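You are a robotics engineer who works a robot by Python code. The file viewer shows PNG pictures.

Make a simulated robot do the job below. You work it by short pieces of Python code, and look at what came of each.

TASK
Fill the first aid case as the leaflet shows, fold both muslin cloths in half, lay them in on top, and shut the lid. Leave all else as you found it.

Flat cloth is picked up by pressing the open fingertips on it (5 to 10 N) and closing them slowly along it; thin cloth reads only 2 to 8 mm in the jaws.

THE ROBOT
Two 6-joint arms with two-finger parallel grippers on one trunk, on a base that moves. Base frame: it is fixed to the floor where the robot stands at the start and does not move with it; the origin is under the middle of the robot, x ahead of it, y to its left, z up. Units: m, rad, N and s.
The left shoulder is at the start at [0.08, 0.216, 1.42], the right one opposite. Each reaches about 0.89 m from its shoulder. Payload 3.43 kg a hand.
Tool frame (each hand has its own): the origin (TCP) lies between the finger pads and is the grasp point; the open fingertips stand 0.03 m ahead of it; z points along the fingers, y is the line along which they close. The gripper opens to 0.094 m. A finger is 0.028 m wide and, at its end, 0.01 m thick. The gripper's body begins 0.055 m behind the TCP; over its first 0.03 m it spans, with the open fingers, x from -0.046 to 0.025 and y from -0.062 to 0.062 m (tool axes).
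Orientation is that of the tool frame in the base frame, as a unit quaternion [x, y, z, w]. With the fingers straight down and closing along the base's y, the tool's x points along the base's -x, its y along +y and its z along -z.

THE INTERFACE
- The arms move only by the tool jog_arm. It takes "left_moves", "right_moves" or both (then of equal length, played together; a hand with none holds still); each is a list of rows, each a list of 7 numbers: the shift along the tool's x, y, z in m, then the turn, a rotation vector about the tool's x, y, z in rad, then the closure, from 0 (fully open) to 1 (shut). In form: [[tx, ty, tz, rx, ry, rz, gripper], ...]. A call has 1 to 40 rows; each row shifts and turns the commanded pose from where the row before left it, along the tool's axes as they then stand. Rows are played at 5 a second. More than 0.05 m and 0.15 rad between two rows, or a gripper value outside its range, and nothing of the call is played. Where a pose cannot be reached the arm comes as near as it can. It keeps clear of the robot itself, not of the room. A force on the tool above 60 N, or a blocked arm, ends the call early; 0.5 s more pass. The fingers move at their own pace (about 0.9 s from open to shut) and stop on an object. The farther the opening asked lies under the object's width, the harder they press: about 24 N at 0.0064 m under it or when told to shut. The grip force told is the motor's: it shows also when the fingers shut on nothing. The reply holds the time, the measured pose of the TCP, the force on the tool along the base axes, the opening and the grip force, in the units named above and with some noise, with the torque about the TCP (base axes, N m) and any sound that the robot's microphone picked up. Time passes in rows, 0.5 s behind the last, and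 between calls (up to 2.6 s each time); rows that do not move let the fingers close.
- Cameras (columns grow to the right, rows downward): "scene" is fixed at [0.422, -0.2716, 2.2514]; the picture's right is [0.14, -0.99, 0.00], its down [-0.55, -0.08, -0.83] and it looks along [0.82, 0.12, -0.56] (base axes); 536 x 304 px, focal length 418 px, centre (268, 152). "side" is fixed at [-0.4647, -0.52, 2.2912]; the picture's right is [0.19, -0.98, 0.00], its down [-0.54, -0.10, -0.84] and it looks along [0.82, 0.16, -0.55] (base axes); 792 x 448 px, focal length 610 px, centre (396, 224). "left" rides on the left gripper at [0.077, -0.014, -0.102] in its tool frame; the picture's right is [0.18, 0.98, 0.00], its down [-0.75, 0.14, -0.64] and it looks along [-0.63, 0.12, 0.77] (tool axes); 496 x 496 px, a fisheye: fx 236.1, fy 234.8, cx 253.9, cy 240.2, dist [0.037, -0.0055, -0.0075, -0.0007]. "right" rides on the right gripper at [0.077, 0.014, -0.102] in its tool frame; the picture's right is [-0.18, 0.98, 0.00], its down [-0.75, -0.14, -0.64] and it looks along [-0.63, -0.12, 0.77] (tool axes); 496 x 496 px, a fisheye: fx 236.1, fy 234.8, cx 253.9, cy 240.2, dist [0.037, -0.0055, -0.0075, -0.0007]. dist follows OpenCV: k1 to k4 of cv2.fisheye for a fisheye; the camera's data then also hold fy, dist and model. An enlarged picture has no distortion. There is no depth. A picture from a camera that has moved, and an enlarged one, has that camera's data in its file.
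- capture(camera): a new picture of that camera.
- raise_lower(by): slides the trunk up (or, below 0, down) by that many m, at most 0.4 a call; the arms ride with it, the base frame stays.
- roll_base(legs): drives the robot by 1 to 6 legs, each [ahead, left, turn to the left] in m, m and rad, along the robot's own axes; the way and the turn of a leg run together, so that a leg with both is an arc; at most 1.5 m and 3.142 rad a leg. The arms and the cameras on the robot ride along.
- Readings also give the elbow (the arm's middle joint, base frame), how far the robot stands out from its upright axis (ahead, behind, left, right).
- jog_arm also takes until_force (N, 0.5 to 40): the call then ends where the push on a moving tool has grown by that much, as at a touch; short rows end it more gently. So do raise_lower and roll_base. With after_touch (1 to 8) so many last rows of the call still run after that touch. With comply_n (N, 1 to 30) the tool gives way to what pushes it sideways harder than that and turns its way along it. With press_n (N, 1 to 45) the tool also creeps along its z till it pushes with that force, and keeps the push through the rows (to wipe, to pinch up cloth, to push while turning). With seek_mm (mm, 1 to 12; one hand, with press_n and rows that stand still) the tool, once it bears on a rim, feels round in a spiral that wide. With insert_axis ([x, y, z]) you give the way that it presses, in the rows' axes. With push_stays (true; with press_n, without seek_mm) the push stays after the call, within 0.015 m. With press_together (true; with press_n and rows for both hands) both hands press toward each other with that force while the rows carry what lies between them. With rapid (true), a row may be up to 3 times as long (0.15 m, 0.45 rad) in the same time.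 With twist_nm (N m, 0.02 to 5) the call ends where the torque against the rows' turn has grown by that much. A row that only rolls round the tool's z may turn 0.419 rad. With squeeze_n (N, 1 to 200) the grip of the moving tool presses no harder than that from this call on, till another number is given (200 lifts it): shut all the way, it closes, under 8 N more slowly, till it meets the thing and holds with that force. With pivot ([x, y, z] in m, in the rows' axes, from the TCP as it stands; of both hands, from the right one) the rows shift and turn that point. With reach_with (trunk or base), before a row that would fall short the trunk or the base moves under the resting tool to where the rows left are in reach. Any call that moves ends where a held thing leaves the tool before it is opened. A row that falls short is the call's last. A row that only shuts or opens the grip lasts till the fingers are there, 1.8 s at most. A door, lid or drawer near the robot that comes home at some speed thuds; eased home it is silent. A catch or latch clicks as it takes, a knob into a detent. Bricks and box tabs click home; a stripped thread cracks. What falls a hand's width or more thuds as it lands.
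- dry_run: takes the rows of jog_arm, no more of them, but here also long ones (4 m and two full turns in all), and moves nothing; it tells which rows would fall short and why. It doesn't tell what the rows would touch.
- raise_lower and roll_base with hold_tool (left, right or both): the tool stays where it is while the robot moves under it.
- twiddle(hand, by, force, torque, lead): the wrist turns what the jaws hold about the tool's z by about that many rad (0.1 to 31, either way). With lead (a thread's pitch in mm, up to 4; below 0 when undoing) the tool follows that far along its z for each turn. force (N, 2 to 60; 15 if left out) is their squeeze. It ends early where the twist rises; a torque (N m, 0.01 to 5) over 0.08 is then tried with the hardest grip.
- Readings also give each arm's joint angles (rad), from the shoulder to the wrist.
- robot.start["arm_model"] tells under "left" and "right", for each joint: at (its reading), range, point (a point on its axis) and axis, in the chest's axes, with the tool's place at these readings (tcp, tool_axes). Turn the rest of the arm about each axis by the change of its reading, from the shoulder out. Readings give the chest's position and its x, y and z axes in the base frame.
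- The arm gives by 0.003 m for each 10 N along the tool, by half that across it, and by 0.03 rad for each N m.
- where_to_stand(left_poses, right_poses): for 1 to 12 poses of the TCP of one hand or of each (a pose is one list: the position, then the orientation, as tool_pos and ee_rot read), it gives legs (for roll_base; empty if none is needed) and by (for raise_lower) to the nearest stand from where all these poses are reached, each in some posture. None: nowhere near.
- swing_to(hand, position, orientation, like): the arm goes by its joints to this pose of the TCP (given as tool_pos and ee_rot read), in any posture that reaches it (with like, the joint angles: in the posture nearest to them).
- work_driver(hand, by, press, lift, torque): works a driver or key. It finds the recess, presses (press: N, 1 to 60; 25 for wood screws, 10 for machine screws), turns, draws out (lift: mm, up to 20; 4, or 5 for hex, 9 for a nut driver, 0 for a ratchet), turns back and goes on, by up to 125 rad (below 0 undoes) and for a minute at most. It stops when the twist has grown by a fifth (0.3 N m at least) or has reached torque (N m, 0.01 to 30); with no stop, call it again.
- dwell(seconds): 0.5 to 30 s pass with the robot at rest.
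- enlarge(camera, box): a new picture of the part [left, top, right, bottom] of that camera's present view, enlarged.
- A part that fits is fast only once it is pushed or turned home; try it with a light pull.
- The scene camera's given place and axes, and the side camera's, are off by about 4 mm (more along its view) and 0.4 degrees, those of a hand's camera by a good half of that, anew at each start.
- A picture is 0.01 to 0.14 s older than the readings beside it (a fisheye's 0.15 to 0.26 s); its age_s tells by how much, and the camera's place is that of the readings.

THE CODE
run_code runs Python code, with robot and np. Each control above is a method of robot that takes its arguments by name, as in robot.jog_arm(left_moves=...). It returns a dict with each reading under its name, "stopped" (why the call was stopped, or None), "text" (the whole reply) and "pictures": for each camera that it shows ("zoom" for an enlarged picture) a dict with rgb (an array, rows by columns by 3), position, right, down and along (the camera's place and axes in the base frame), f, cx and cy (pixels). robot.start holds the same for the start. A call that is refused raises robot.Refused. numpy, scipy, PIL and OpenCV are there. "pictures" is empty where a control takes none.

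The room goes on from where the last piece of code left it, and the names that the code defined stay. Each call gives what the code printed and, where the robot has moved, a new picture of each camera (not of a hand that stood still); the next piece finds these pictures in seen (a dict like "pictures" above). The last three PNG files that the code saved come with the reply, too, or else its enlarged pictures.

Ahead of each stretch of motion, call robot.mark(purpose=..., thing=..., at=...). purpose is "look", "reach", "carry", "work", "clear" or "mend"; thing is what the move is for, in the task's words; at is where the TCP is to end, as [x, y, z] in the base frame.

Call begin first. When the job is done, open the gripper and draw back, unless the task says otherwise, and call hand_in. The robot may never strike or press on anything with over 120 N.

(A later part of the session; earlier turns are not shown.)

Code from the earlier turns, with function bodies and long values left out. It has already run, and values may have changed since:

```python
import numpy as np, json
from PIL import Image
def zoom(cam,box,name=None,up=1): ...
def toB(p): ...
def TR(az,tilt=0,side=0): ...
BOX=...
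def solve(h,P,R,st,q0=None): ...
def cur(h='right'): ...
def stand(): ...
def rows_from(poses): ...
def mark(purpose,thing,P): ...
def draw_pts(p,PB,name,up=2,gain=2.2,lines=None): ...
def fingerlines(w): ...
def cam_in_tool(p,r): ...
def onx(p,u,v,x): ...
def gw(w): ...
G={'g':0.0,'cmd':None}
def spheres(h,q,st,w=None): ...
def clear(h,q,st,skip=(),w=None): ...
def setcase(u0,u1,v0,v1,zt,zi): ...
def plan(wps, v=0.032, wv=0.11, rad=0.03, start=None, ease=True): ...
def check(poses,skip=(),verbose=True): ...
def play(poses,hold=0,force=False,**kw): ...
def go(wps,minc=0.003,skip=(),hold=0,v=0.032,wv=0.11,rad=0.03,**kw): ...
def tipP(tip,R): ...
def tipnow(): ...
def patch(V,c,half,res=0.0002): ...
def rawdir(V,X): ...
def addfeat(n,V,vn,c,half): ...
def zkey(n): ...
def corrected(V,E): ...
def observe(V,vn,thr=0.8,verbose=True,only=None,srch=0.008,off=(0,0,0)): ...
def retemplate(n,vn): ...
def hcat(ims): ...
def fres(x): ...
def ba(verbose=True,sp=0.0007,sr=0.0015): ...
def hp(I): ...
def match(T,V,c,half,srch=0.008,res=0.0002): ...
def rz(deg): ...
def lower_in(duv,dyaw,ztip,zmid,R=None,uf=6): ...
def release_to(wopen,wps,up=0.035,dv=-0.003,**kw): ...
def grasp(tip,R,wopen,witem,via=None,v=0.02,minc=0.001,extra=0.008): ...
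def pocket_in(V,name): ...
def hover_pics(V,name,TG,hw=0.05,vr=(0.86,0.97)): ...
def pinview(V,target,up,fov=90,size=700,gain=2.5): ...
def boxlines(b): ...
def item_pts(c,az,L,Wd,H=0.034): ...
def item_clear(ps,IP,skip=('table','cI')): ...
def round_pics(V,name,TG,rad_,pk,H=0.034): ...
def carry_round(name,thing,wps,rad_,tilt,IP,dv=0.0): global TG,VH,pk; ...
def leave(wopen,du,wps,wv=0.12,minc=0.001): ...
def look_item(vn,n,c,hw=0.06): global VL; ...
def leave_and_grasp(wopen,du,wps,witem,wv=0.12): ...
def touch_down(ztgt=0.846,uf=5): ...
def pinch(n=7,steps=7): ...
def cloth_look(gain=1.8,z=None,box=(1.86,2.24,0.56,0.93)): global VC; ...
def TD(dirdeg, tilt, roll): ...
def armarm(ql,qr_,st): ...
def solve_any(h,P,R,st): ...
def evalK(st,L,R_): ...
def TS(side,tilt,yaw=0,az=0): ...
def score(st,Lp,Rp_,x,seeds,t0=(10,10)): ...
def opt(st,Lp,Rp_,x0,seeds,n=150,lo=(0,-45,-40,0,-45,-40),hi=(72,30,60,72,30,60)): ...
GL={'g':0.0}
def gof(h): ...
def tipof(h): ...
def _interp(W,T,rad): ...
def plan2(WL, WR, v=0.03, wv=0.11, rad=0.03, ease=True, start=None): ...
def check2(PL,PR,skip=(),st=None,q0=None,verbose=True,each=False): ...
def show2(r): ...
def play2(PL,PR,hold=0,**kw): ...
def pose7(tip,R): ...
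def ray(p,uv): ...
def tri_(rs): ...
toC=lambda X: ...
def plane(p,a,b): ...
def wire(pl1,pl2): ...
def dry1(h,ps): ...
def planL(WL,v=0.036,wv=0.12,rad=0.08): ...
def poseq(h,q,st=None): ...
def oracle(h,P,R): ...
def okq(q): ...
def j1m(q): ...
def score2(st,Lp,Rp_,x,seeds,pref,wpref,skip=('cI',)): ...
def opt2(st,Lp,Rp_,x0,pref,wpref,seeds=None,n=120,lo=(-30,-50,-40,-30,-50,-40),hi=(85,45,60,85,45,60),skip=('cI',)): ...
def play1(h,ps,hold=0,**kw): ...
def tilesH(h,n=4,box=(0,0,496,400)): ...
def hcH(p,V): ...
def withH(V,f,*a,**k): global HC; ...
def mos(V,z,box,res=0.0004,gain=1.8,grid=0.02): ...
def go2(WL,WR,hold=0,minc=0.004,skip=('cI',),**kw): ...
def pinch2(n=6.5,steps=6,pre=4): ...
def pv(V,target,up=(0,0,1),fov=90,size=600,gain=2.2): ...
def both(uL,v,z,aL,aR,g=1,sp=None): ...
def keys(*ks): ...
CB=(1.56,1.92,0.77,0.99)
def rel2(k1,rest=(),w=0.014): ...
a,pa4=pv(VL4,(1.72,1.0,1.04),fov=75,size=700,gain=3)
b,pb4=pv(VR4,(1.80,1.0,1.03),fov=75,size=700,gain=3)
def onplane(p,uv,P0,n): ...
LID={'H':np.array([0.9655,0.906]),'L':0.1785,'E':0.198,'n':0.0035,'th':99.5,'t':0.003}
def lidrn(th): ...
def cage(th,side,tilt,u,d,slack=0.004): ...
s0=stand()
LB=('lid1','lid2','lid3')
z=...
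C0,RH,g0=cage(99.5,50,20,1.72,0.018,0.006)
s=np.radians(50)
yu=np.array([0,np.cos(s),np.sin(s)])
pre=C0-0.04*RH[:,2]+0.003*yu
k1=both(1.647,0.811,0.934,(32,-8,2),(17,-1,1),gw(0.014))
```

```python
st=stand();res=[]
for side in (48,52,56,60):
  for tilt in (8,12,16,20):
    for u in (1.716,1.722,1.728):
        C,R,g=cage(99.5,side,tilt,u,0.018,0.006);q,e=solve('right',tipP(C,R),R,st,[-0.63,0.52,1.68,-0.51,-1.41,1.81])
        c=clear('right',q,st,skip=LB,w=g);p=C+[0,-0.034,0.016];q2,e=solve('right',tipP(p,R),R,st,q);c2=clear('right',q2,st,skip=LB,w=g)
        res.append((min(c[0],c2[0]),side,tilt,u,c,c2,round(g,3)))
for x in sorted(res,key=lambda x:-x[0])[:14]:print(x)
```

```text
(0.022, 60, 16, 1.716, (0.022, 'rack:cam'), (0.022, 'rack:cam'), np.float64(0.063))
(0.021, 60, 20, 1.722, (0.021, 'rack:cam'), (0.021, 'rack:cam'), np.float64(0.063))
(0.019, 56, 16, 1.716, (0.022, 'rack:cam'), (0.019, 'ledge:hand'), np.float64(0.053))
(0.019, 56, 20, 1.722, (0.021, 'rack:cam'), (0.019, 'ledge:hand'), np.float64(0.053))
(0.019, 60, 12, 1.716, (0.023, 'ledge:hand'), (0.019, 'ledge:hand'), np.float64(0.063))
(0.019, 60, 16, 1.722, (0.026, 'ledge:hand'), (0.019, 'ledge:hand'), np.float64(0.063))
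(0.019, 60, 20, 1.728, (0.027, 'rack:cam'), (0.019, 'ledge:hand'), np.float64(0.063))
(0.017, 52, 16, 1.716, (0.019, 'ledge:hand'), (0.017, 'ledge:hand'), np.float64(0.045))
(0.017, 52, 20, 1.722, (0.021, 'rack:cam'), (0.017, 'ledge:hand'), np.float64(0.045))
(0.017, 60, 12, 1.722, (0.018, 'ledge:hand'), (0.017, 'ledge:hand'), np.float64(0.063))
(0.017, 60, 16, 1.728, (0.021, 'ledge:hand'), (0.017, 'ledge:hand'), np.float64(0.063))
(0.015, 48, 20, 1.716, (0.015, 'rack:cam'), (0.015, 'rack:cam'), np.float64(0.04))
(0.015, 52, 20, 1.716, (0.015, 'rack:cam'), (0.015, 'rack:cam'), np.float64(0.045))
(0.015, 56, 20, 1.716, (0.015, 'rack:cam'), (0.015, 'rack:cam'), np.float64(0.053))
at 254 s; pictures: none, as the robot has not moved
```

```python
C0,RH,g0=cage(99.5,53,18,1.72,0.018,0.006);pre=C0+[0,-0.036,0.016]
k1=both(1.650,0.811,0.934,(32,-9,2),(17,-1,1),gw(0.014))
rest=[(((1.705,0.725,0.935),TS(12,12,10),gw(0.024)),((1.895,0.81,0.975),TS(30,3,0),gw(0.024))),
      (((1.60,0.625,0.90),TR(19,24),gw(0.03)),((1.81,0.85,1.05),TS(46,10,0),gw(0.035))),
      (((1.535,0.598,0.885),TR(19,30),gw(0.03)),((1.735,0.90,1.085),TS(53,16,0),gw(0.045))),
      (((1.49,0.585,0.83),TR(19,25),gw(0.03)),(pre,RH,gw(0.048)))]
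PL,PR=rel2(k1,rest=rest);e,c,aa,_=check2(PL,PR,skip=('cI',),each=True);t=robot.dry_run(left_moves=rows_from(PL),right_moves=rows_from(PR))['text'];print(t[:300])
print('left tips',[np.round(P+R[:,2]*0.03,3).tolist() for P,R,g in PL[8:]])
if e<0.002 and c>0.009 and aa>0.025 and t.startswith('every'):
    mark('reach','lid of the first aid case',PR[-1][0]);play2(PL,PR,hold=2)
    VR5=tilesH('right',4,(0,0,496,496));b,pb5=pv(VR5,(1.73,1.0,1.09),fov=50,size=800,gain=3);a,pa5=pv(VR5,(1.73,0.88,0.9),fov=90,size=800,gain=2.5);hcat([b,a]).save('a.png')
else: print('NOT PLAYED')
```

```text
0 0.0 (0.017, 'cF:finger') [-0.65  0.14  1.89 -0.56 -1.93 -0.63] 0.0 (0.023, 'cR:finger') [-0.13  0.25  1.81  0.14 -1.8   1.29] 0.042
1 0.0 (0.011, 'cF:finger') [-0.65  0.14  1.89 -0.56 -1.93 -0.63] 0.0 (0.017, 'cF:finger') [-0.13  0.25  1.81  0.14 -1.8   1.29] 0.042
2 0.0 (0.015, 'cF:finger') [-0.66  0.13  1.9  -0.57 -1.94 -0.63] 0.0 (0.015, 'cF:finger') [-0.12  0.25  1.82  0.14 -1.82  1.29] 0.042
3 0.0002 (0.013, 'cF:finger') [-0.68  0.13  1.93 -0.59 -1.94 -0.63] 0.0001 (0.014, 'cF:finger') [-0.12  0.24  1.86  0.13 -1.84  1.29] 0.042
4 0.0 (0.015, 'cF:finger') [-0.71  0.12  1.96 -0.62 -1.95 -0.62] 0.0 (0.021, 'cF:finger') [-0.12  0.24  1.9   0.12 -1.86  1.29] 0.043
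5 0.0 (0.018, 'cF:finger') [-0.72  0.11  2.01 -0.56 -1.97 -0.59] 0.0 (0.028, 'cF:finger') [-0.11  0.22  1.94  0.12 -1.85  1.29] 0.045
6 0.0 (0.023, 'rack:cam') [-0.73  0.11  2.04 -0.47 -1.98 -0.54] 0.0 (0.035, 'cF:finger') [-0.09  0.21  1.98  0.12 -1.83  1.28] 0.049
7 0.0 (0.028, 'rack:cam') [-0.73  0.1   2.07 -0.37 -1.98 -0.47] 0.0 (0.042, 'cF:finger') [-0.08  0.19  2.02  0.13 -1.8   1.27] 0.053
8 0.0 (0.035, 'rack:cam') [-0.73  0.09  2.1  -0.28 -1.97 -0.41] 0.0 (0.049, 'cF:finger') [-0.06  0.18  2.05  0.13 -1.78  1.27] 0.057
9 0.0 (0.039, 'rack:cam') [-0.73  0.07  2.14 -0.18 -1.95 -0.35] 0.0 (0.055, 'cF:finger') [-0.06  0.16  2.08  0.14 -1.74  1.27] 0.063
10 0.0 (0.043, 'rack:cam') [-0.74 -0.    2.2  -0.13 -1.92 -0.28] 0.0 (0.068, 'cF:finger') [-0.08  0.15  2.13  0.12 -1.71  1.3 ] 0.08
11 0.0 (0.045, 'rack:fore') [-0.74 -0.11  2.28 -0.09 -1.87 -0.22] 0.0 (0.082, 'cF:finger') [-0.14  0.14  2.17  0.07 -1.68  1.35] 0.101
12 0.0 (0.036, 'rack:hand') [-0.75 -0.22  2.35 -0.05 -1.8  -0.16] 0.0 (0.096, 'cF:finger') [-0.2   0.13  2.2   0.02 -1.65  1.4 ] 0.114
13 0.0 (0.039, 'rack:hand') [-0.76 -0.34  2.41 -0.02 -1.7  -0.1 ] 0.0 (0.111, 'cF:finger') [-0.27  0.13  2.23 -0.04 -1.62  1.45] 0.12
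14 0.0 (0.05, 'rack:hand') [-0.78 -0.46  2.46  0.01 -1.59 -0.04] 0.0 (0.105, 'ledge:hand') [-0.34  0.13  2.25 -0.1  -1.58  1.51] 0.128
15 0.0 (0.054, 'rack:hand') [-0.79 -0.57  2.49  0.01 -1.48 -0.02] 0.0 (0.091, 'ledge:hand') [-0.42  0.15  2.24 -0.19 -1.56  1.57] 0.13
16 0.0 (0.062, 'rack:hand') [-0.8  -0.68  2.51  0.01 -1.36 -0.01] 0.0 (0.076, 'ledge:hand') [-0.51  0.19  2.2  -0.29 -1.54  1.64] 0.132
17 0.0 (0.071, 'rack:hand') [-0.81 -0.78  2.52  0.   -1.23 -0.  ] 0.0 (0.055, 'rack:cam') [-0.59  0.22  2.16 -0.39 -1.51  1.7 ] 0.137
18 0.0 (0.078, 'rack:hand') [-0.81 -0.86  2.5   0.   -1.13 -0.  ] 0.0 (0.038, 'rack:cam') [-0.63  0.28  2.08 -0.45 -1.49  1.74] 0.15
19 0.0 (0.083, 'rack:hand') [-0.79 -0.89  2.44  0.01 -1.08 -0.02] 0.0 (0.02, 'ledge:hand') [-0.64  0.36  1.97 -0.47 -1.47  1.76] 0.17
20 0.0 (0.086, 'rack:hand') [-0.78 -0.91  2.41  0.02 -1.05 -0.03] 0.0 (0.015, 'ledge:hand') [-0.65  0.4   1.9  -0.48 -1.45  1.78] 0.18
21 0.0001 (0.087, 'rack:hand') [-0.77 -0.92  2.39  0.02 -1.04 -0.04] 0.0001 (0.016, 'ledge:hand') [-0.65  0.42  1.87 -0.49 -1.44  1.79] 0.186
rows 21 arm-arm (0.042, 0) max step [array([0.03 , 0.099]), array([0.03 , 0.061])]
left ik 0.0002 (0.011, 'cF:finger', 1) jm 0.02 q [-0.77 -0.92  2.39  0.02 -1.04 -0.04]
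right ik 0.0001 (0.014, 'cF:finger', 3) jm 0.15 q [-0.65  0.42  1.87 -0.49 -1.44  1.79]
every row is in reach
left tips [[1.691, 0.746, 0.935], [1.699, 0.729, 0.934], [1.689, 0.71, 0.93], [1.668, 0.69, 0.923], [1.647, 0.67, 0.916], [1.626, 0.65, 0.909], [1.605, 0.631, 0.902], [1.585, 0.619, 0.897], [1.565, 0.611, 0.892], [1.545, 0.602, 0.887], [1.526, 0.595, 0.874], [1.508, 0.59, 0.851], [1.496, 0.587, 0.837], [1.49, 0.585, 0.83]]
stopped None t 259.6 st [ 1.5148  0.3729 65.374   1.3597]
left tip [1.4889 0.5851 0.8299] z [ 0.3997  0.1354 -0.9066] y [-0.3236  0.9462 -0.0013] F [ 1.1132 -0.633   1.9   ] w 0.03 g 0.0 q [-0.745 -0.92   2.393  0.035 -1.042 -0.077]
right tip [1.7197 0.969  1.0927] z [ 0.3106  0.7577 -0.5739] y [0.0057 0.6023 0.7983] F [-0.5936  0.4094  0.2   ] w 0.047 g 0.0 q [-0.649  0.426  1.869 -0.492 -1.447  1.792]
at 260 s; pictures: scene, right, left, side, a.png
```

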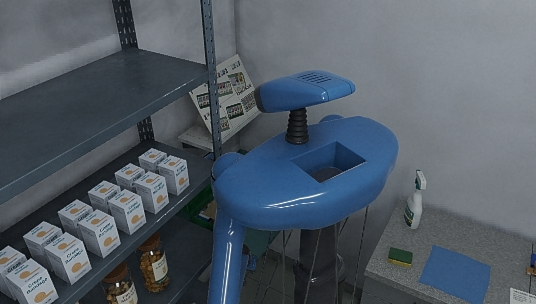

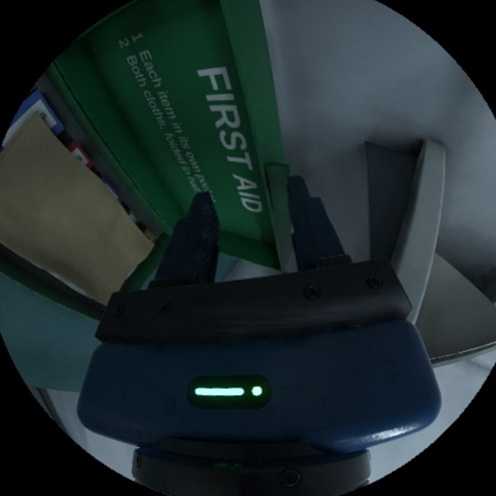

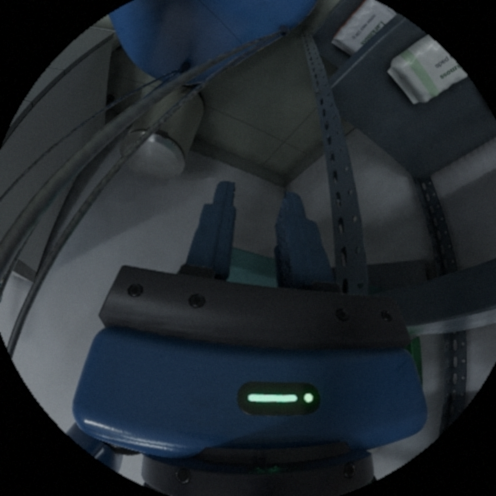

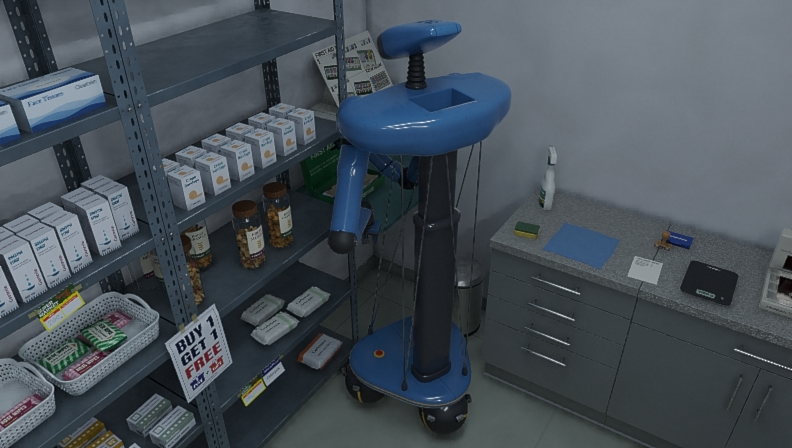

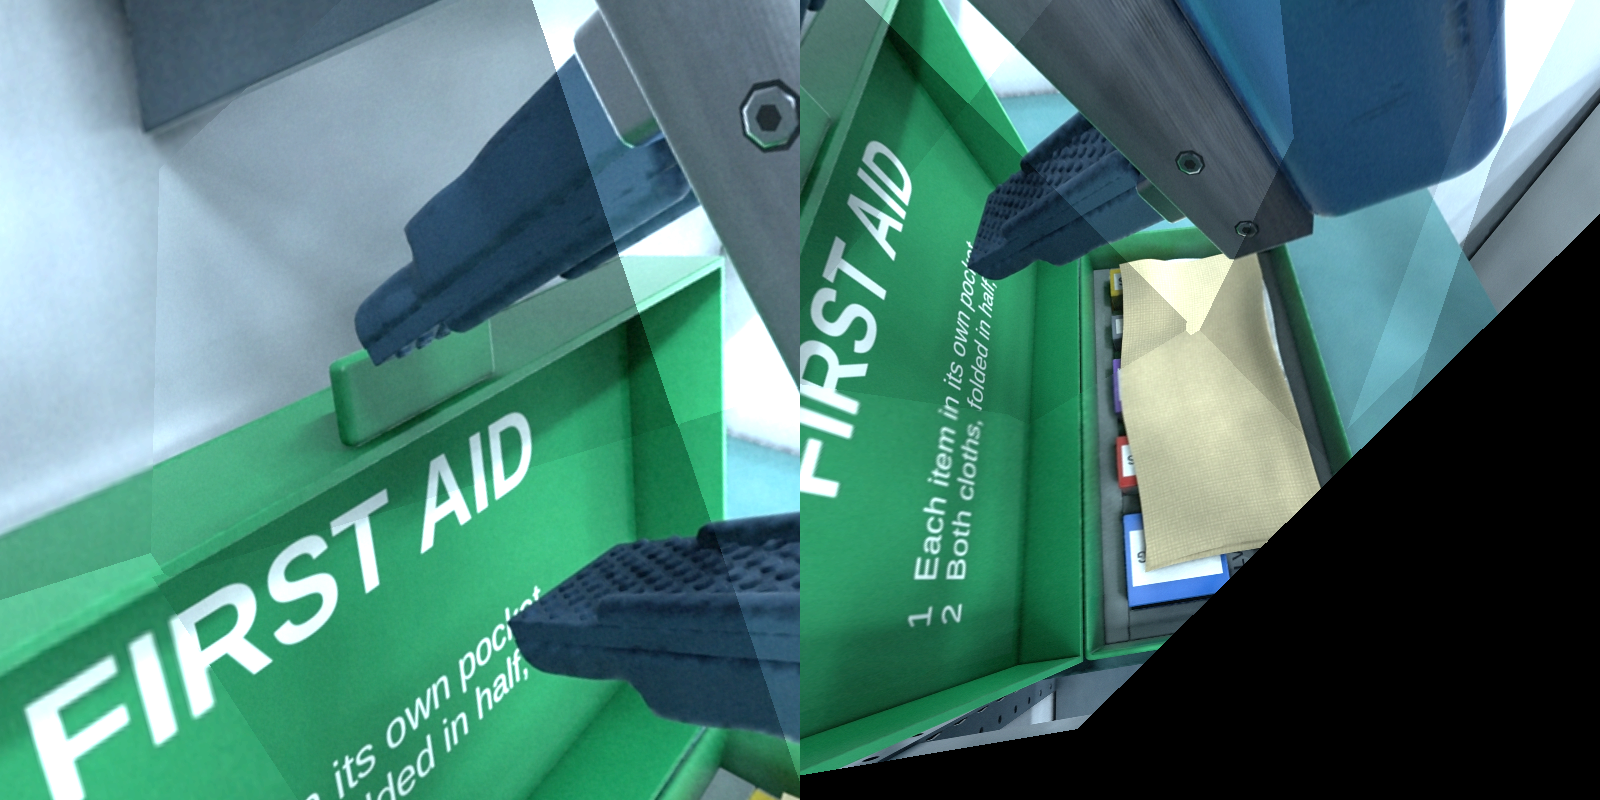

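```python
print('tab top-left front',tri_([ray(pb5,(345,362)),ray(pa4,(344,253))]))
for nm,uv in (('top back',(331,364)),('top front',(346,362)),('base front',(356,446)),('base back',(340,441))): print(nm,onplane(pb5,uv,(1.714,0,0),(1,0,0)))
print('right base front',onplane(pb5,(494,372),(1.764,0,0),(1,0,0)))
print('lid right top rim corner',onplane(pb5,(724,259),(1.898,0,0),(1,0,0)),'right rim low',onplane(pb5,(723,700),(1.898,0,0),(1,0,0)))
for nm,uv in (('hinge left',(283,659)),('hinge right',(280,252))): print(nm,onplane(pa5,uv,(0,0,0.906),(0,0,1)))
def lidpts(th):
    r_,n_=lidrn(th);H=lambda u:np.array([u,*LID['H']])
    tab=[H(u)+a*r_+b*n_ for u,a,b in ((1.714,LID['L'],0.002),(1.714,LID['E'],0.002),(1.764,LID['E'],0.002),(1.764,LID['L'],0.002),(1.714,LID['L'],0.002))]
    rim=[H(1.5795),H(1.5795)+LID['L']*r_,H(1.898)+LID['L']*r_,H(1.898)];top=[p+0.037*n_ for p in rim[1:3]]
    return [toB(np.array([a+(b-a)*s for a,b in zip(X[:-1],X[1:]) for s in np.linspace(0,1,12)])) for X in (tab,rim,top)]
Ls=lidpts(99.5);Ls=[L[(L-pb5['position'])@pb5['along']>0.02] for L in Ls]
draw_pts(pb5,None,'a.png',up=1,gain=3,lines=Ls)
mos(VR5,0.895,CB,gain=2.4).save('b.png')
```

```text
tab top-left front (array([1.7173, 1.0032, 1.1017]), np.float64(8.924486684212721e-07))
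top back [1.714  1.0038 1.1023]
top front [1.714  0.9998 1.1037]
base front [1.714  0.9978 1.0866]
base back [1.714  1.0021 1.0862]
right base front [1.764  0.9995 1.0852]
lid right top rim corner [1.898  0.9958 1.0839] right rim low [1.898  0.9664 0.9019]
hinge left [1.5799 0.9655 0.906 ]
hinge right [1.8817 0.9644 0.906 ]
at 260 s; pictures: a.png, b.png
```

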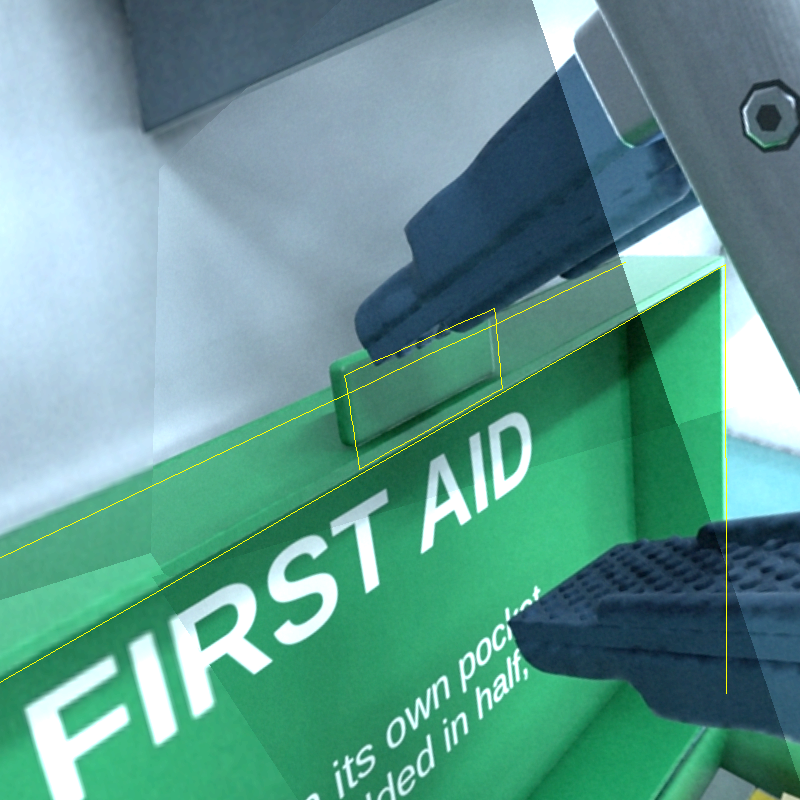

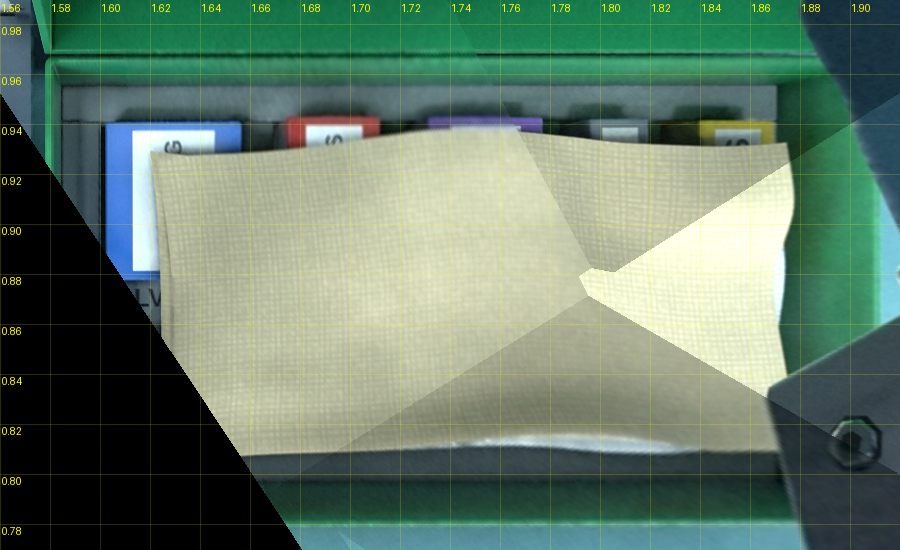

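```python
LID.update({'H':np.array([0.9662,0.9068]),'L':0.1803,'E':0.1987,'n':0.0038,'t':0.004})
def cage2(th,side,tilt,u,d,g,su):
    # su: gap between the upper finger's face and the tab's outer end corner
    r_,n_=lidrn(th);K=np.array([u,*LID['H']])+LID['E']*r_+(LID['n']+LID['t']/2)*n_;s=np.radians(side);zt=np.array([0,np.sin(s),-np.cos(s)]);yu=np.array([0,np.cos(s),np.sin(s)])
    return K+d*zt+(su-g/2)*yu,TS(side,tilt,0),g
def free(C,side,g,th,dH=(0,0),ext=0.0):
    s=np.radians(side);zt=np.array([np.sin(s),-np.cos(s)]);yu=np.array([np.cos(s),np.sin(s)]);r_,n_=[x[1:] for x in lidrn(th)];H=LID['H']+dH
    def rect(a0,a1,b0,b1):
        A=np.linspace(a0,a1,14);B=np.linspace(b0,b1,14);return np.array([H+a*r_+b*n_ for a in A for b in (b0,b1)]+[H+a*r_+b*n_ for a in (a0,a1) for b in B])
    out=[]
    for Pn in (rect(LID['L'],LID['E'],LID['n']-0.002,LID['n']+0.002),rect(LID['L']-0.003,LID['L'],0,0.037)):
        z=(Pn-C[1:])@zt-ext;y=np.abs((Pn-C[1:])@yu)-g/2;dz=z;dy=np.maximum(-y,y-0.01)
        out.append((np.hypot(np.maximum(dz,0),np.maximum(dy,0))+np.minimum(np.maximum(dz,dy),0)).min())
    return out
SCH=[(99.5,53,18,1.720,0.020,0.034,0.0015),(90,51,18,1.721,0.018,0.031,0.0015),(80,48,16,1.724,0.016,0.025,0.002),(70,47,12,1.728,0.014,0.019,0.002),(55,48,6,1.733,0.0125,0.014,0.003),(40,53,0,1.738,0.012,0.013,0.004),(20,62,-2,1.74,0.0115,0.013,0.006),(4,70,-3,1.74,0.011,0.013,0.007)]
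for x in SCH:
    C,R,g=cage2(*x);line=[]
    for dH in ((0,0),(0.003,0),(-0.003,0),(0,0.003),(0,-0.003)):
        ths=np.arange(x[0]-14,x[0]+8,0.25);ok=np.array([min(free(C,x[1],g,t,dH))>0 for t in ths]);i=np.argmin(np.abs(ths-x[0])+100*~ok);a=b=i
        while a>0 and ok[a-1]:a-=1
        while b<len(ths)-1 and ok[b+1]:b+=1
        line.append('[%.1f %.1f]'%(ths[a],ths[b]))
    print(x[0],np.round(C,4),'tab/wall gap',np.round(free(C,x[1],g,x[0],ext=0.014*np.sin(np.radians(abs(x[2])))),4),*line)
```

```text
99.5 [1.72   1.0114 1.0774] tab/wall gap [0.0015 0.0085] [92.8 100.5] [91.8 99.2] [93.8 101.8] [91.5 98.8] [94.2 102.0]
90 [1.721  0.9772 1.0833] tab/wall gap [0.0015 0.0057] [85.5 90.5] [84.8 89.8] [86.5 91.5] [84.5 89.5] [86.8 91.8]
80 [1.724  0.9423 1.085 ] tab/wall gap [0.002 0.004] [78.0 80.8] [77.2 79.8] [78.8 81.5] [77.0 79.8] [79.0 81.5]
70 [1.728  0.9088 1.0805] tab/wall gap [0.002  0.0021] [69.2 70.5] [68.2 69.8] [70.0 71.2] [68.5 69.8] [69.0 71.2]
55 [1.733  0.8636 1.0616] tab/wall gap [0.003  0.0029] [54.0 55.8] [53.2 55.2] [54.5 56.2] [53.2 55.0] [54.5 56.5]
40 [1.738  0.8258 1.0297] tab/wall gap [0.004  0.0065] [38.8 41.0] [38.2 40.5] [39.2 41.5] [38.0 40.2] [39.5 41.8]
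20 [1.74   0.7914 0.9744] tab/wall gap [0.003  0.0043] [19.2 21.2] [18.8 21.0] [19.8 21.5] [18.5 20.2] [20.0 22.0]
4 [1.74   0.7789 0.9232] tab/wall gap [0.0022 0.0026] [3.5 5.0] [3.2 5.0] [3.8 5.2] [2.8 4.2] [4.2 6.0]
at 260 s; pictures: none, as the robot has not moved
```

```python
SCH=[(99.5,53,18,1.720,0.020,0.034,0.0015),(90,51,18,1.721,0.0175,0.031,0.0015),(80,48,15,1.724,0.015,0.025,0.002),(70,47,9,1.728,0.013,0.019,0.002),(55,48,3,1.733,0.012,0.014,0.003),(40,53,0,1.738,0.012,0.013,0.004),(20,62,-1,1.74,0.011,0.013,0.006),(4,70,-1,1.74,0.0105,0.013,0.007),(-3,70,-1,1.74,0.0095,0.013,0.007)]
SA=np.array(SCH)[::-1]
def lidpose(th):
    x=[np.interp(th,SA[:,0],SA[:,k]) for k in range(7)];C,R,g=cage2(*x);return (tipP(C,R),R,gw(g))
p0=lidpose(99.5);s=np.radians(53);zt=np.array([0,np.sin(s),-np.cos(s)]);yu=np.array([0,np.cos(s),np.sin(s)])
ps=plan([(p0[0]-0.022*zt+0.004*yu,p0[1],gw(0.04)),(p0[0]-0.004*zt+0.003*yu,p0[1],gw(0.037)),p0],v=0.011,rad=0.005,ease=False)
ths=[98,95.5,92.5,89,85,81,77,73,69,64.5,60,55,50,45,40,35,30,25,20.5,16.5,13,10.5,9]
ps+=[lidpose(t) for t in ths]
Lh=[(*cur('left'),GL['g'])]*len(ps);e,c,aa,_=check2(Lh,ps,skip=LB+('cI',),each=False);t=dry1('right',ps);print(t[:300])
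if e<0.002 and c>0.008 and aa>0.03 and t.startswith('every'):
    mark('work','lid of the first aid case',ps[-1][0]);play1('right',ps,hold=2)
    VR6=tilesH('right',4,(0,0,496,496));b,pb6=pv(VR6,tipof('right'),fov=40,size=800,gain=3);a,pa6=pv(VR6,(1.73,0.85,0.92),fov=90,size=800,gain=2.5);hcat([b,a]).save('a.png')
    zs=zoom('side',[300,130,400,220],None);draw_pts(zs,None,'b.png',up=1)
else: print('NOT PLAYED')
```

```text
rows 28 arm-arm (0.17, 28) max step [array([0., 0.]), array([0.018, 0.042])]
left ik 0.0000 (0.087, 'rack:hand', 0) jm 0.17 q [-0.74 -0.92  2.39  0.03 -1.04 -0.08]
right ik 0.0002 (0.013, 'ledge:hand', 2) jm 0.23 q [-0.43 -0.41  2.15  0.03 -0.56  1.54]
every row is in reach
stopped None t 265.7 st [ 1.5146  0.373  65.374   1.3597]
left tip [1.489  0.5852 0.83  ] z [ 0.4003  0.1336 -0.9066] y [-0.3232  0.9463 -0.0033] F [ 0.9463 -0.4842  1.9   ] w 0.03 g 0.0 q [-0.745 -0.918  2.395  0.035 -1.042 -0.077]
right tip [1.7416 0.7814 0.9393] z [-0.0222  0.922  -0.3866] y [-0.0067  0.3865  0.9223] F [-3.287 -0.125  0.7  ] w 0.0132 g 0.3 q [-0.417 -0.41   2.152  0.063 -0.567  1.506]
at 266 s; pictures: scene, right, side, a.png, b.png
```

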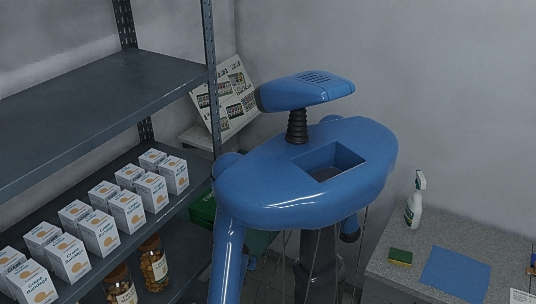

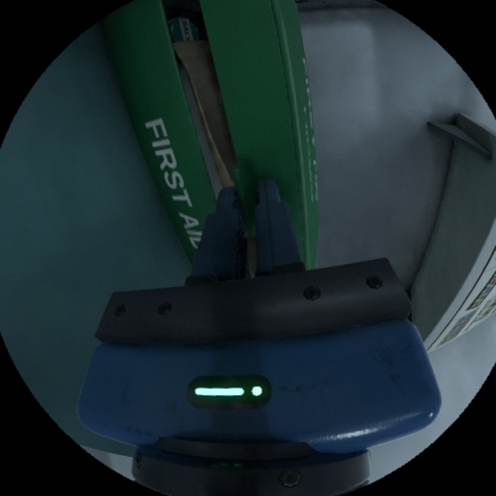

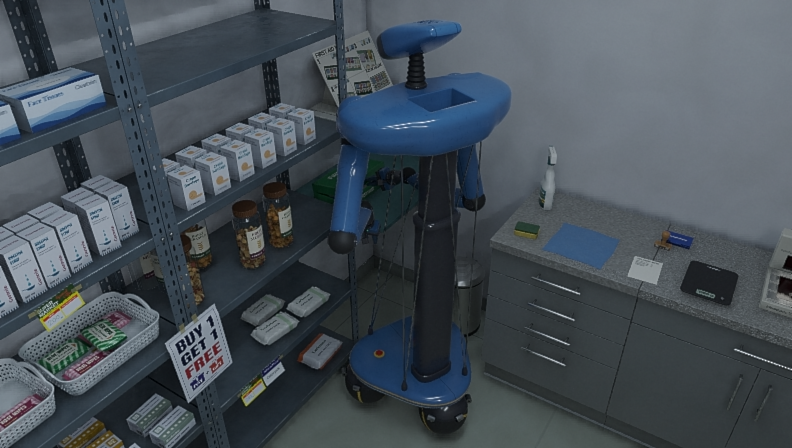

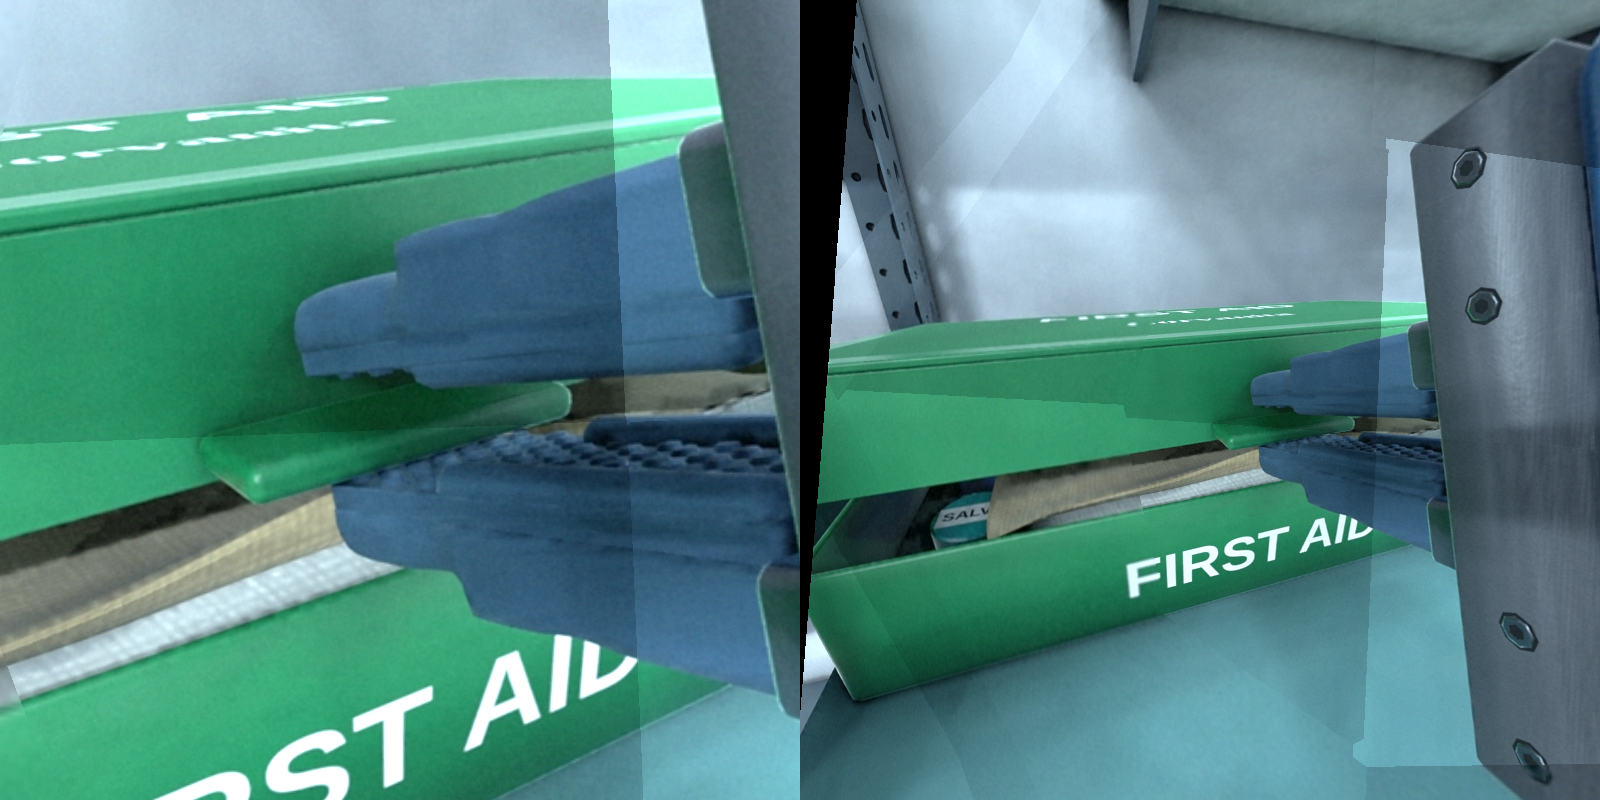

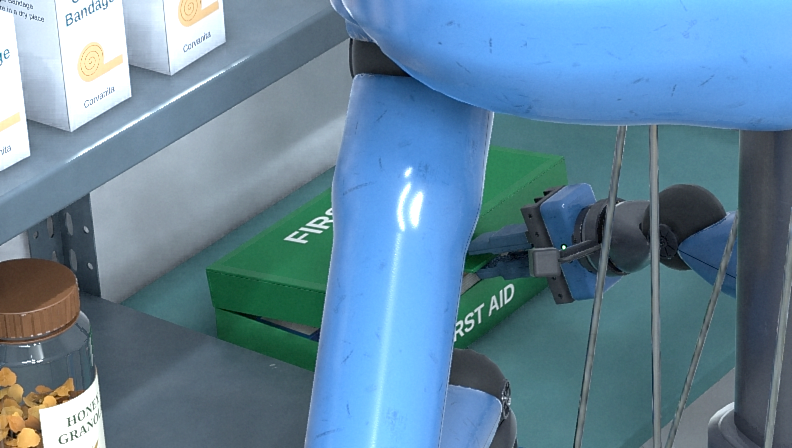

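```python
ps=[(*cur('right'),G['g'])]+[lidpose(t) for t in (8,6.8,5.6,4.4,3.2,2.2,1.2,0.4,-0.3,-1.0,-1.6,-2.2,-2.8,-3.0)]
Lh=[(*cur('left'),GL['g'])]*len(ps);e,c,aa,_=check2(Lh,ps,skip=LB+('cI',));t=dry1('right',ps);print(t[:200])
if e<0.002 and c>0.002 and t.startswith('every'):
    mark('work','lid of the first aid case',lidpose(-1)[0]);r=play1('right',ps,until_force=7)
    VR6=tilesH('right',4,(0,0,496,496));b,pb6=pv(VR6,tipof('right'),fov=40,size=800,gain=3);a,pa6=pv(VR6,(1.70,0.82,0.90),fov=100,size=800,gain=2.5);hcat([b,a]).save('a.png')
    zs=zoom('side',[300,130,400,220],None);draw_pts(zs,None,'b.png',up=1)
else: print('NOT PLAYED')
```

```text
rows 14 arm-arm (0.157, 12) max step [array([0., 0.]), array([0.004, 0.015])]
left ik 0.0000 (0.086, 'rack:hand', 0) jm 0.17 q [-0.74 -0.92  2.39  0.04 -1.04 -0.08]
right ik 0.0001 (0.01, 'cF:finger', 14) jm 0.42 q [-0.43 -0.43  2.01  0.05 -0.35  1.52]
every row is in reach
stopped stopped in row 12 (right hand): the force on the tool changed by as much as was asked; the commanded pose now lies on the row's line, as far along as the tool got t 268.7 st [ 1.5146  0.3726 65.374   1.3596]
left tip [1.489  0.585  0.8301] z [ 0.3997  0.1354 -0.9066] y [-0.3236  0.9462 -0.0013] F [ 1.1313 -0.9488  1.7   ] w 0.03 g 0.1 q [-0.745 -0.918  2.395  0.035 -1.042 -0.077]
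right tip [1.7396 0.7776 0.9099] z [-0.0154  0.9444 -0.3285] y [-0.0002  0.3286  0.9445] F [-2.1146  1.5259  3.3   ] w 0.0137 g 1.1 q [-0.433 -0.433  2.032  0.035 -0.363  1.539]
["stopped in row 12 (right hand): the force on the tool changed by as much as was asked; the commanded pose now lies on the row's line, as far along as the tool got"]
at 269 s; pictures: scene, right, side, a.png, b.png
```

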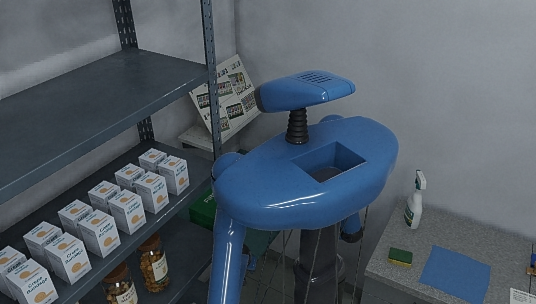

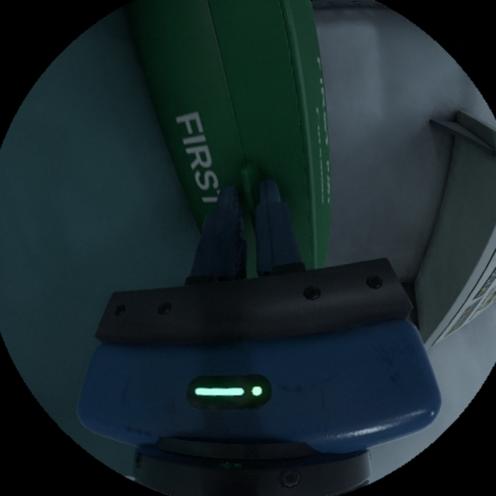

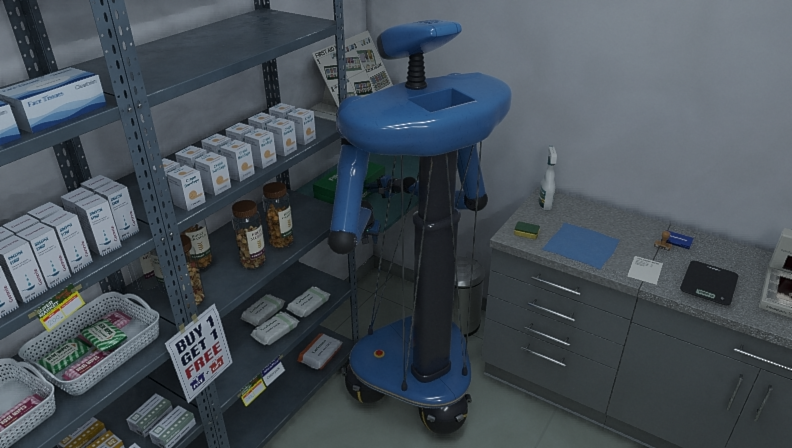

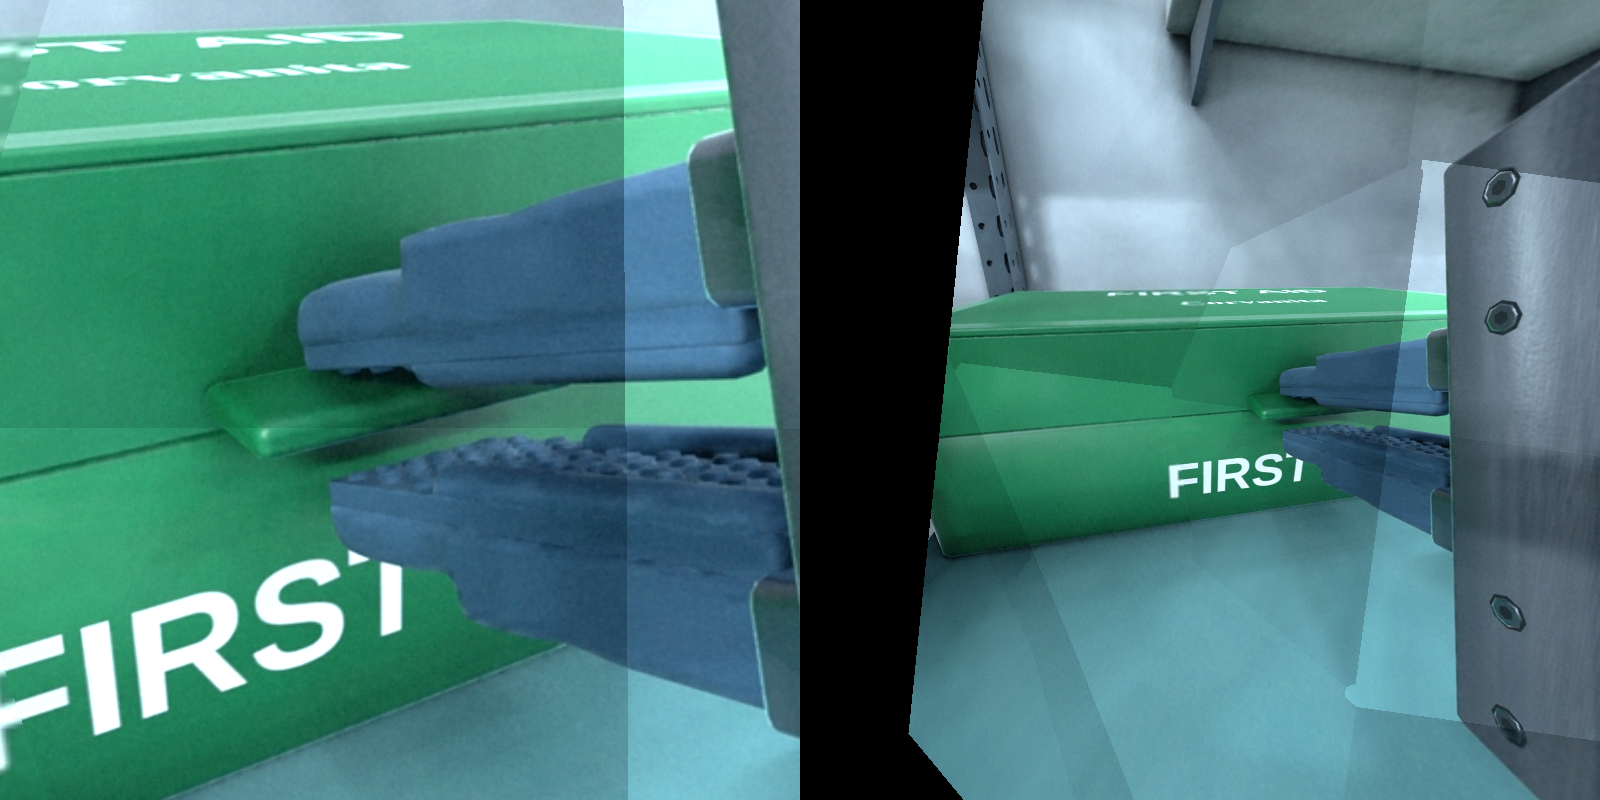

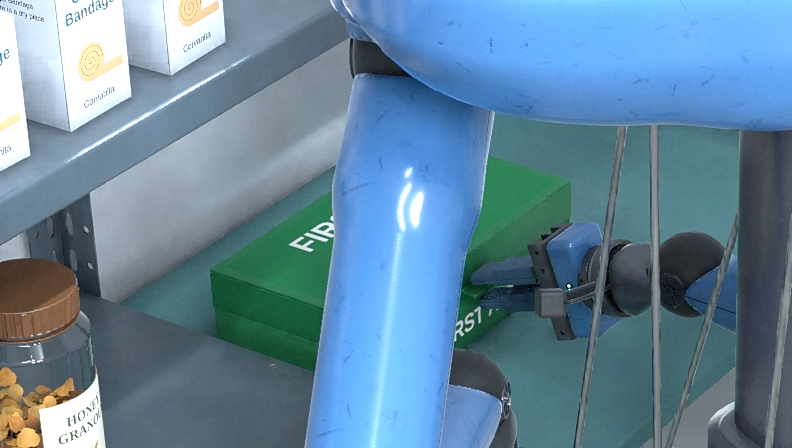

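```python
P,R=cur('right');t0_=tipof('right')
R2=TS(52,-3,0)
ps=plan([(P-0.03*R[:,2],R,gw(0.03)),(tipP((1.775,0.695,0.965),R2),R2,gw(0.08))],v=0.022,rad=0.015)
Lh=[(*cur('left'),GL['g'])]*len(ps);e,c,aa,_=check2(Lh,ps,skip=LB+('cI',));t=dry1('right',ps);print(t[:300])
if e<0.002 and c>0.004 and t.startswith('every'):
    mark('clear','lid of the first aid case',ps[-1][0]);r=play1('right',ps,hold=2)
    VR7=tilesH('right',4,(0,0,496,496));a,pa7=pv(VR7,(1.72,0.80,0.91),fov=100,size=900,gain=2.5);a.save('a.png')
    zs=zoom('side',[300,130,420,230],None);draw_pts(zs,None,'b.png',up=1)
else: print('NOT PLAYED')
```

```text
rows 8 arm-arm (0.152, 2) max step [array([0., 0.]), array([0.018, 0.074])]
left ik 0.0000 (0.087, 'rack:hand', 0) jm 0.17 q [-0.74 -0.92  2.39  0.03 -1.04 -0.08]
right ik 0.0002 (0.015, 'cF:finger', 0) jm 0.10 q [-0.16 -0.52  2.47  0.3  -1.09  1.25]
every row is in reach
stopped None t 271.3 st [ 1.5146  0.373  65.374   1.3597]
left tip [1.489  0.5852 0.83  ] z [ 0.3997  0.1354 -0.9066] y [-0.3236  0.9462 -0.0013] F [ 1.2612 -1.0047  1.7   ] w 0.03 g 0.2 q [-0.745 -0.918  2.395  0.035 -1.042 -0.077]
right tip [1.7753 0.6955 0.9641] z [-0.0512  0.7815 -0.6218] y [0.0052 0.6228 0.7824] F [-1.8359  1.6369 -0.5   ] w 0.0797 g 0.0 q [-0.159 -0.515  2.47   0.293 -1.101  1.265]
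at 271 s; pictures: scene, right, side, a.png, b.png
```

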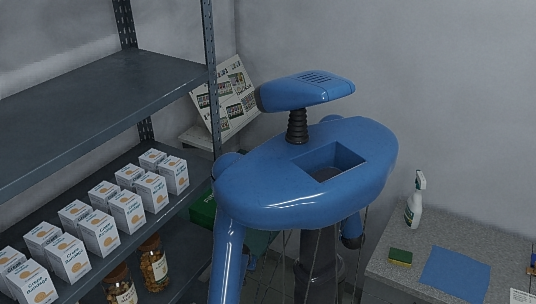

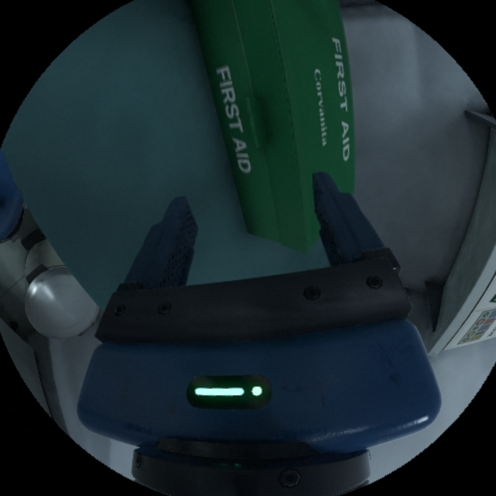

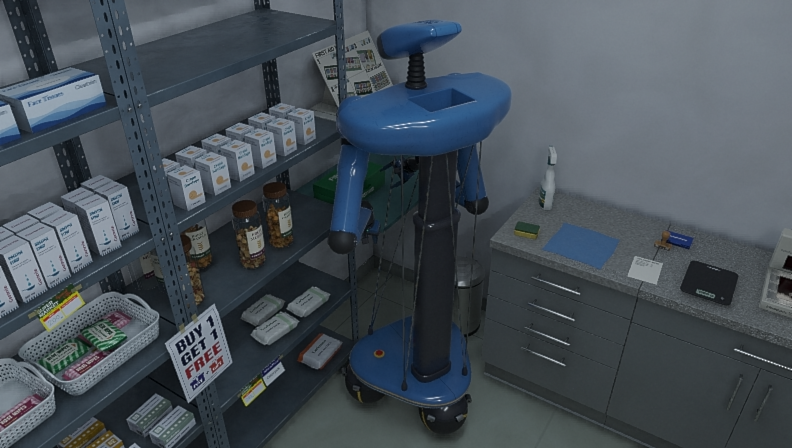

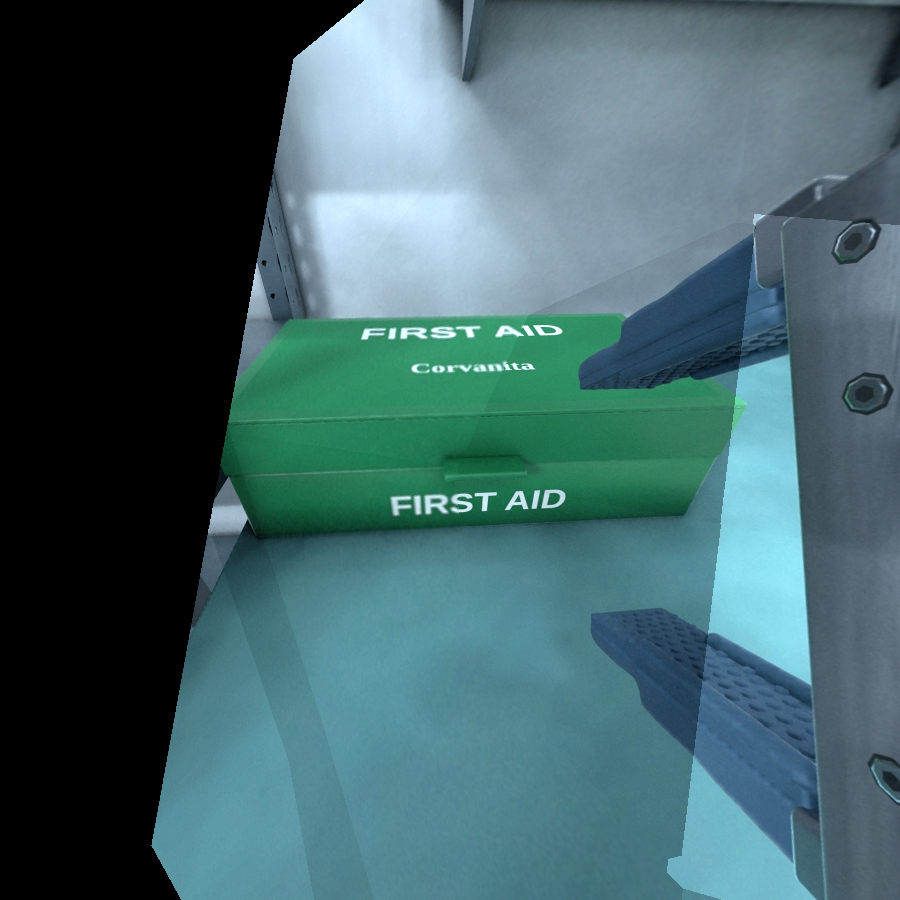

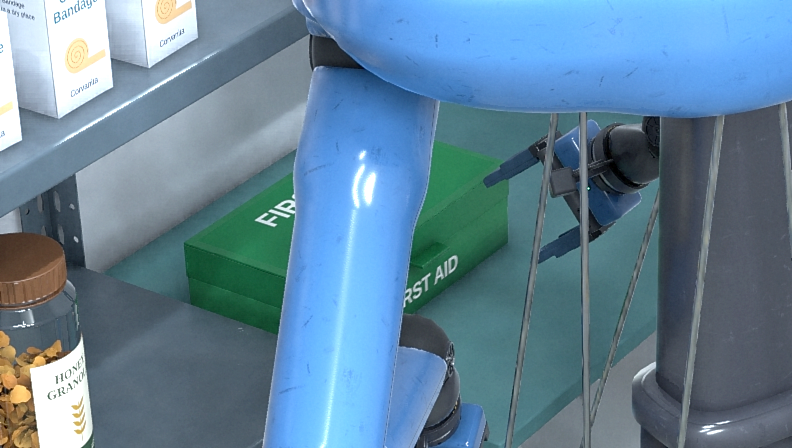

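```python
now=robot.capture(camera='side')['pictures']['side']['rgb'];st0=robot.start['pictures']['side']['rgb']
im=Image.new('RGB',(792,896));im.paste(Image.fromarray((np.clip(st0/255*1.8,0,1)*255).astype(np.uint8)),(0,0));im.paste(Image.fromarray((np.clip(now/255*1.8,0,1)*255).astype(np.uint8)),(0,448));im.save('a.png')
print('case front corners',onplane(pa7,(257,537),(0,0,0.849),(0,0,1)),onplane(pa7,(686,515),(0,0,0.849),(0,0,1)))
```

```text
case front corners [1.5807 0.7869 0.849 ] [1.8991 0.7872 0.849 ]
at 271 s; pictures: a.png
```

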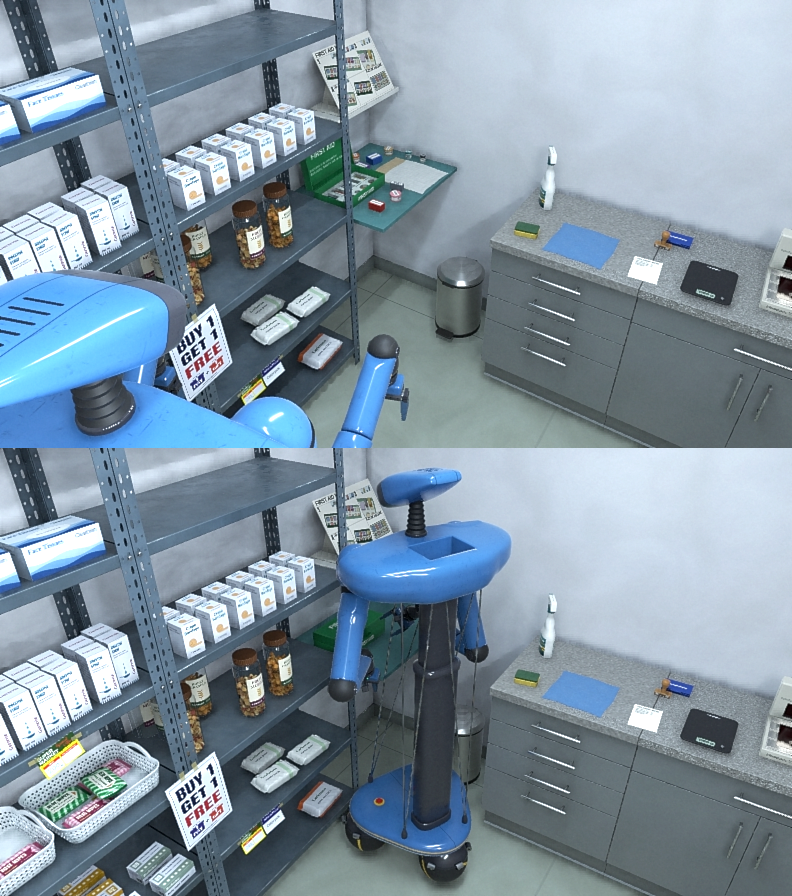

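Request:
hand_in()

```text
Handed in.
```

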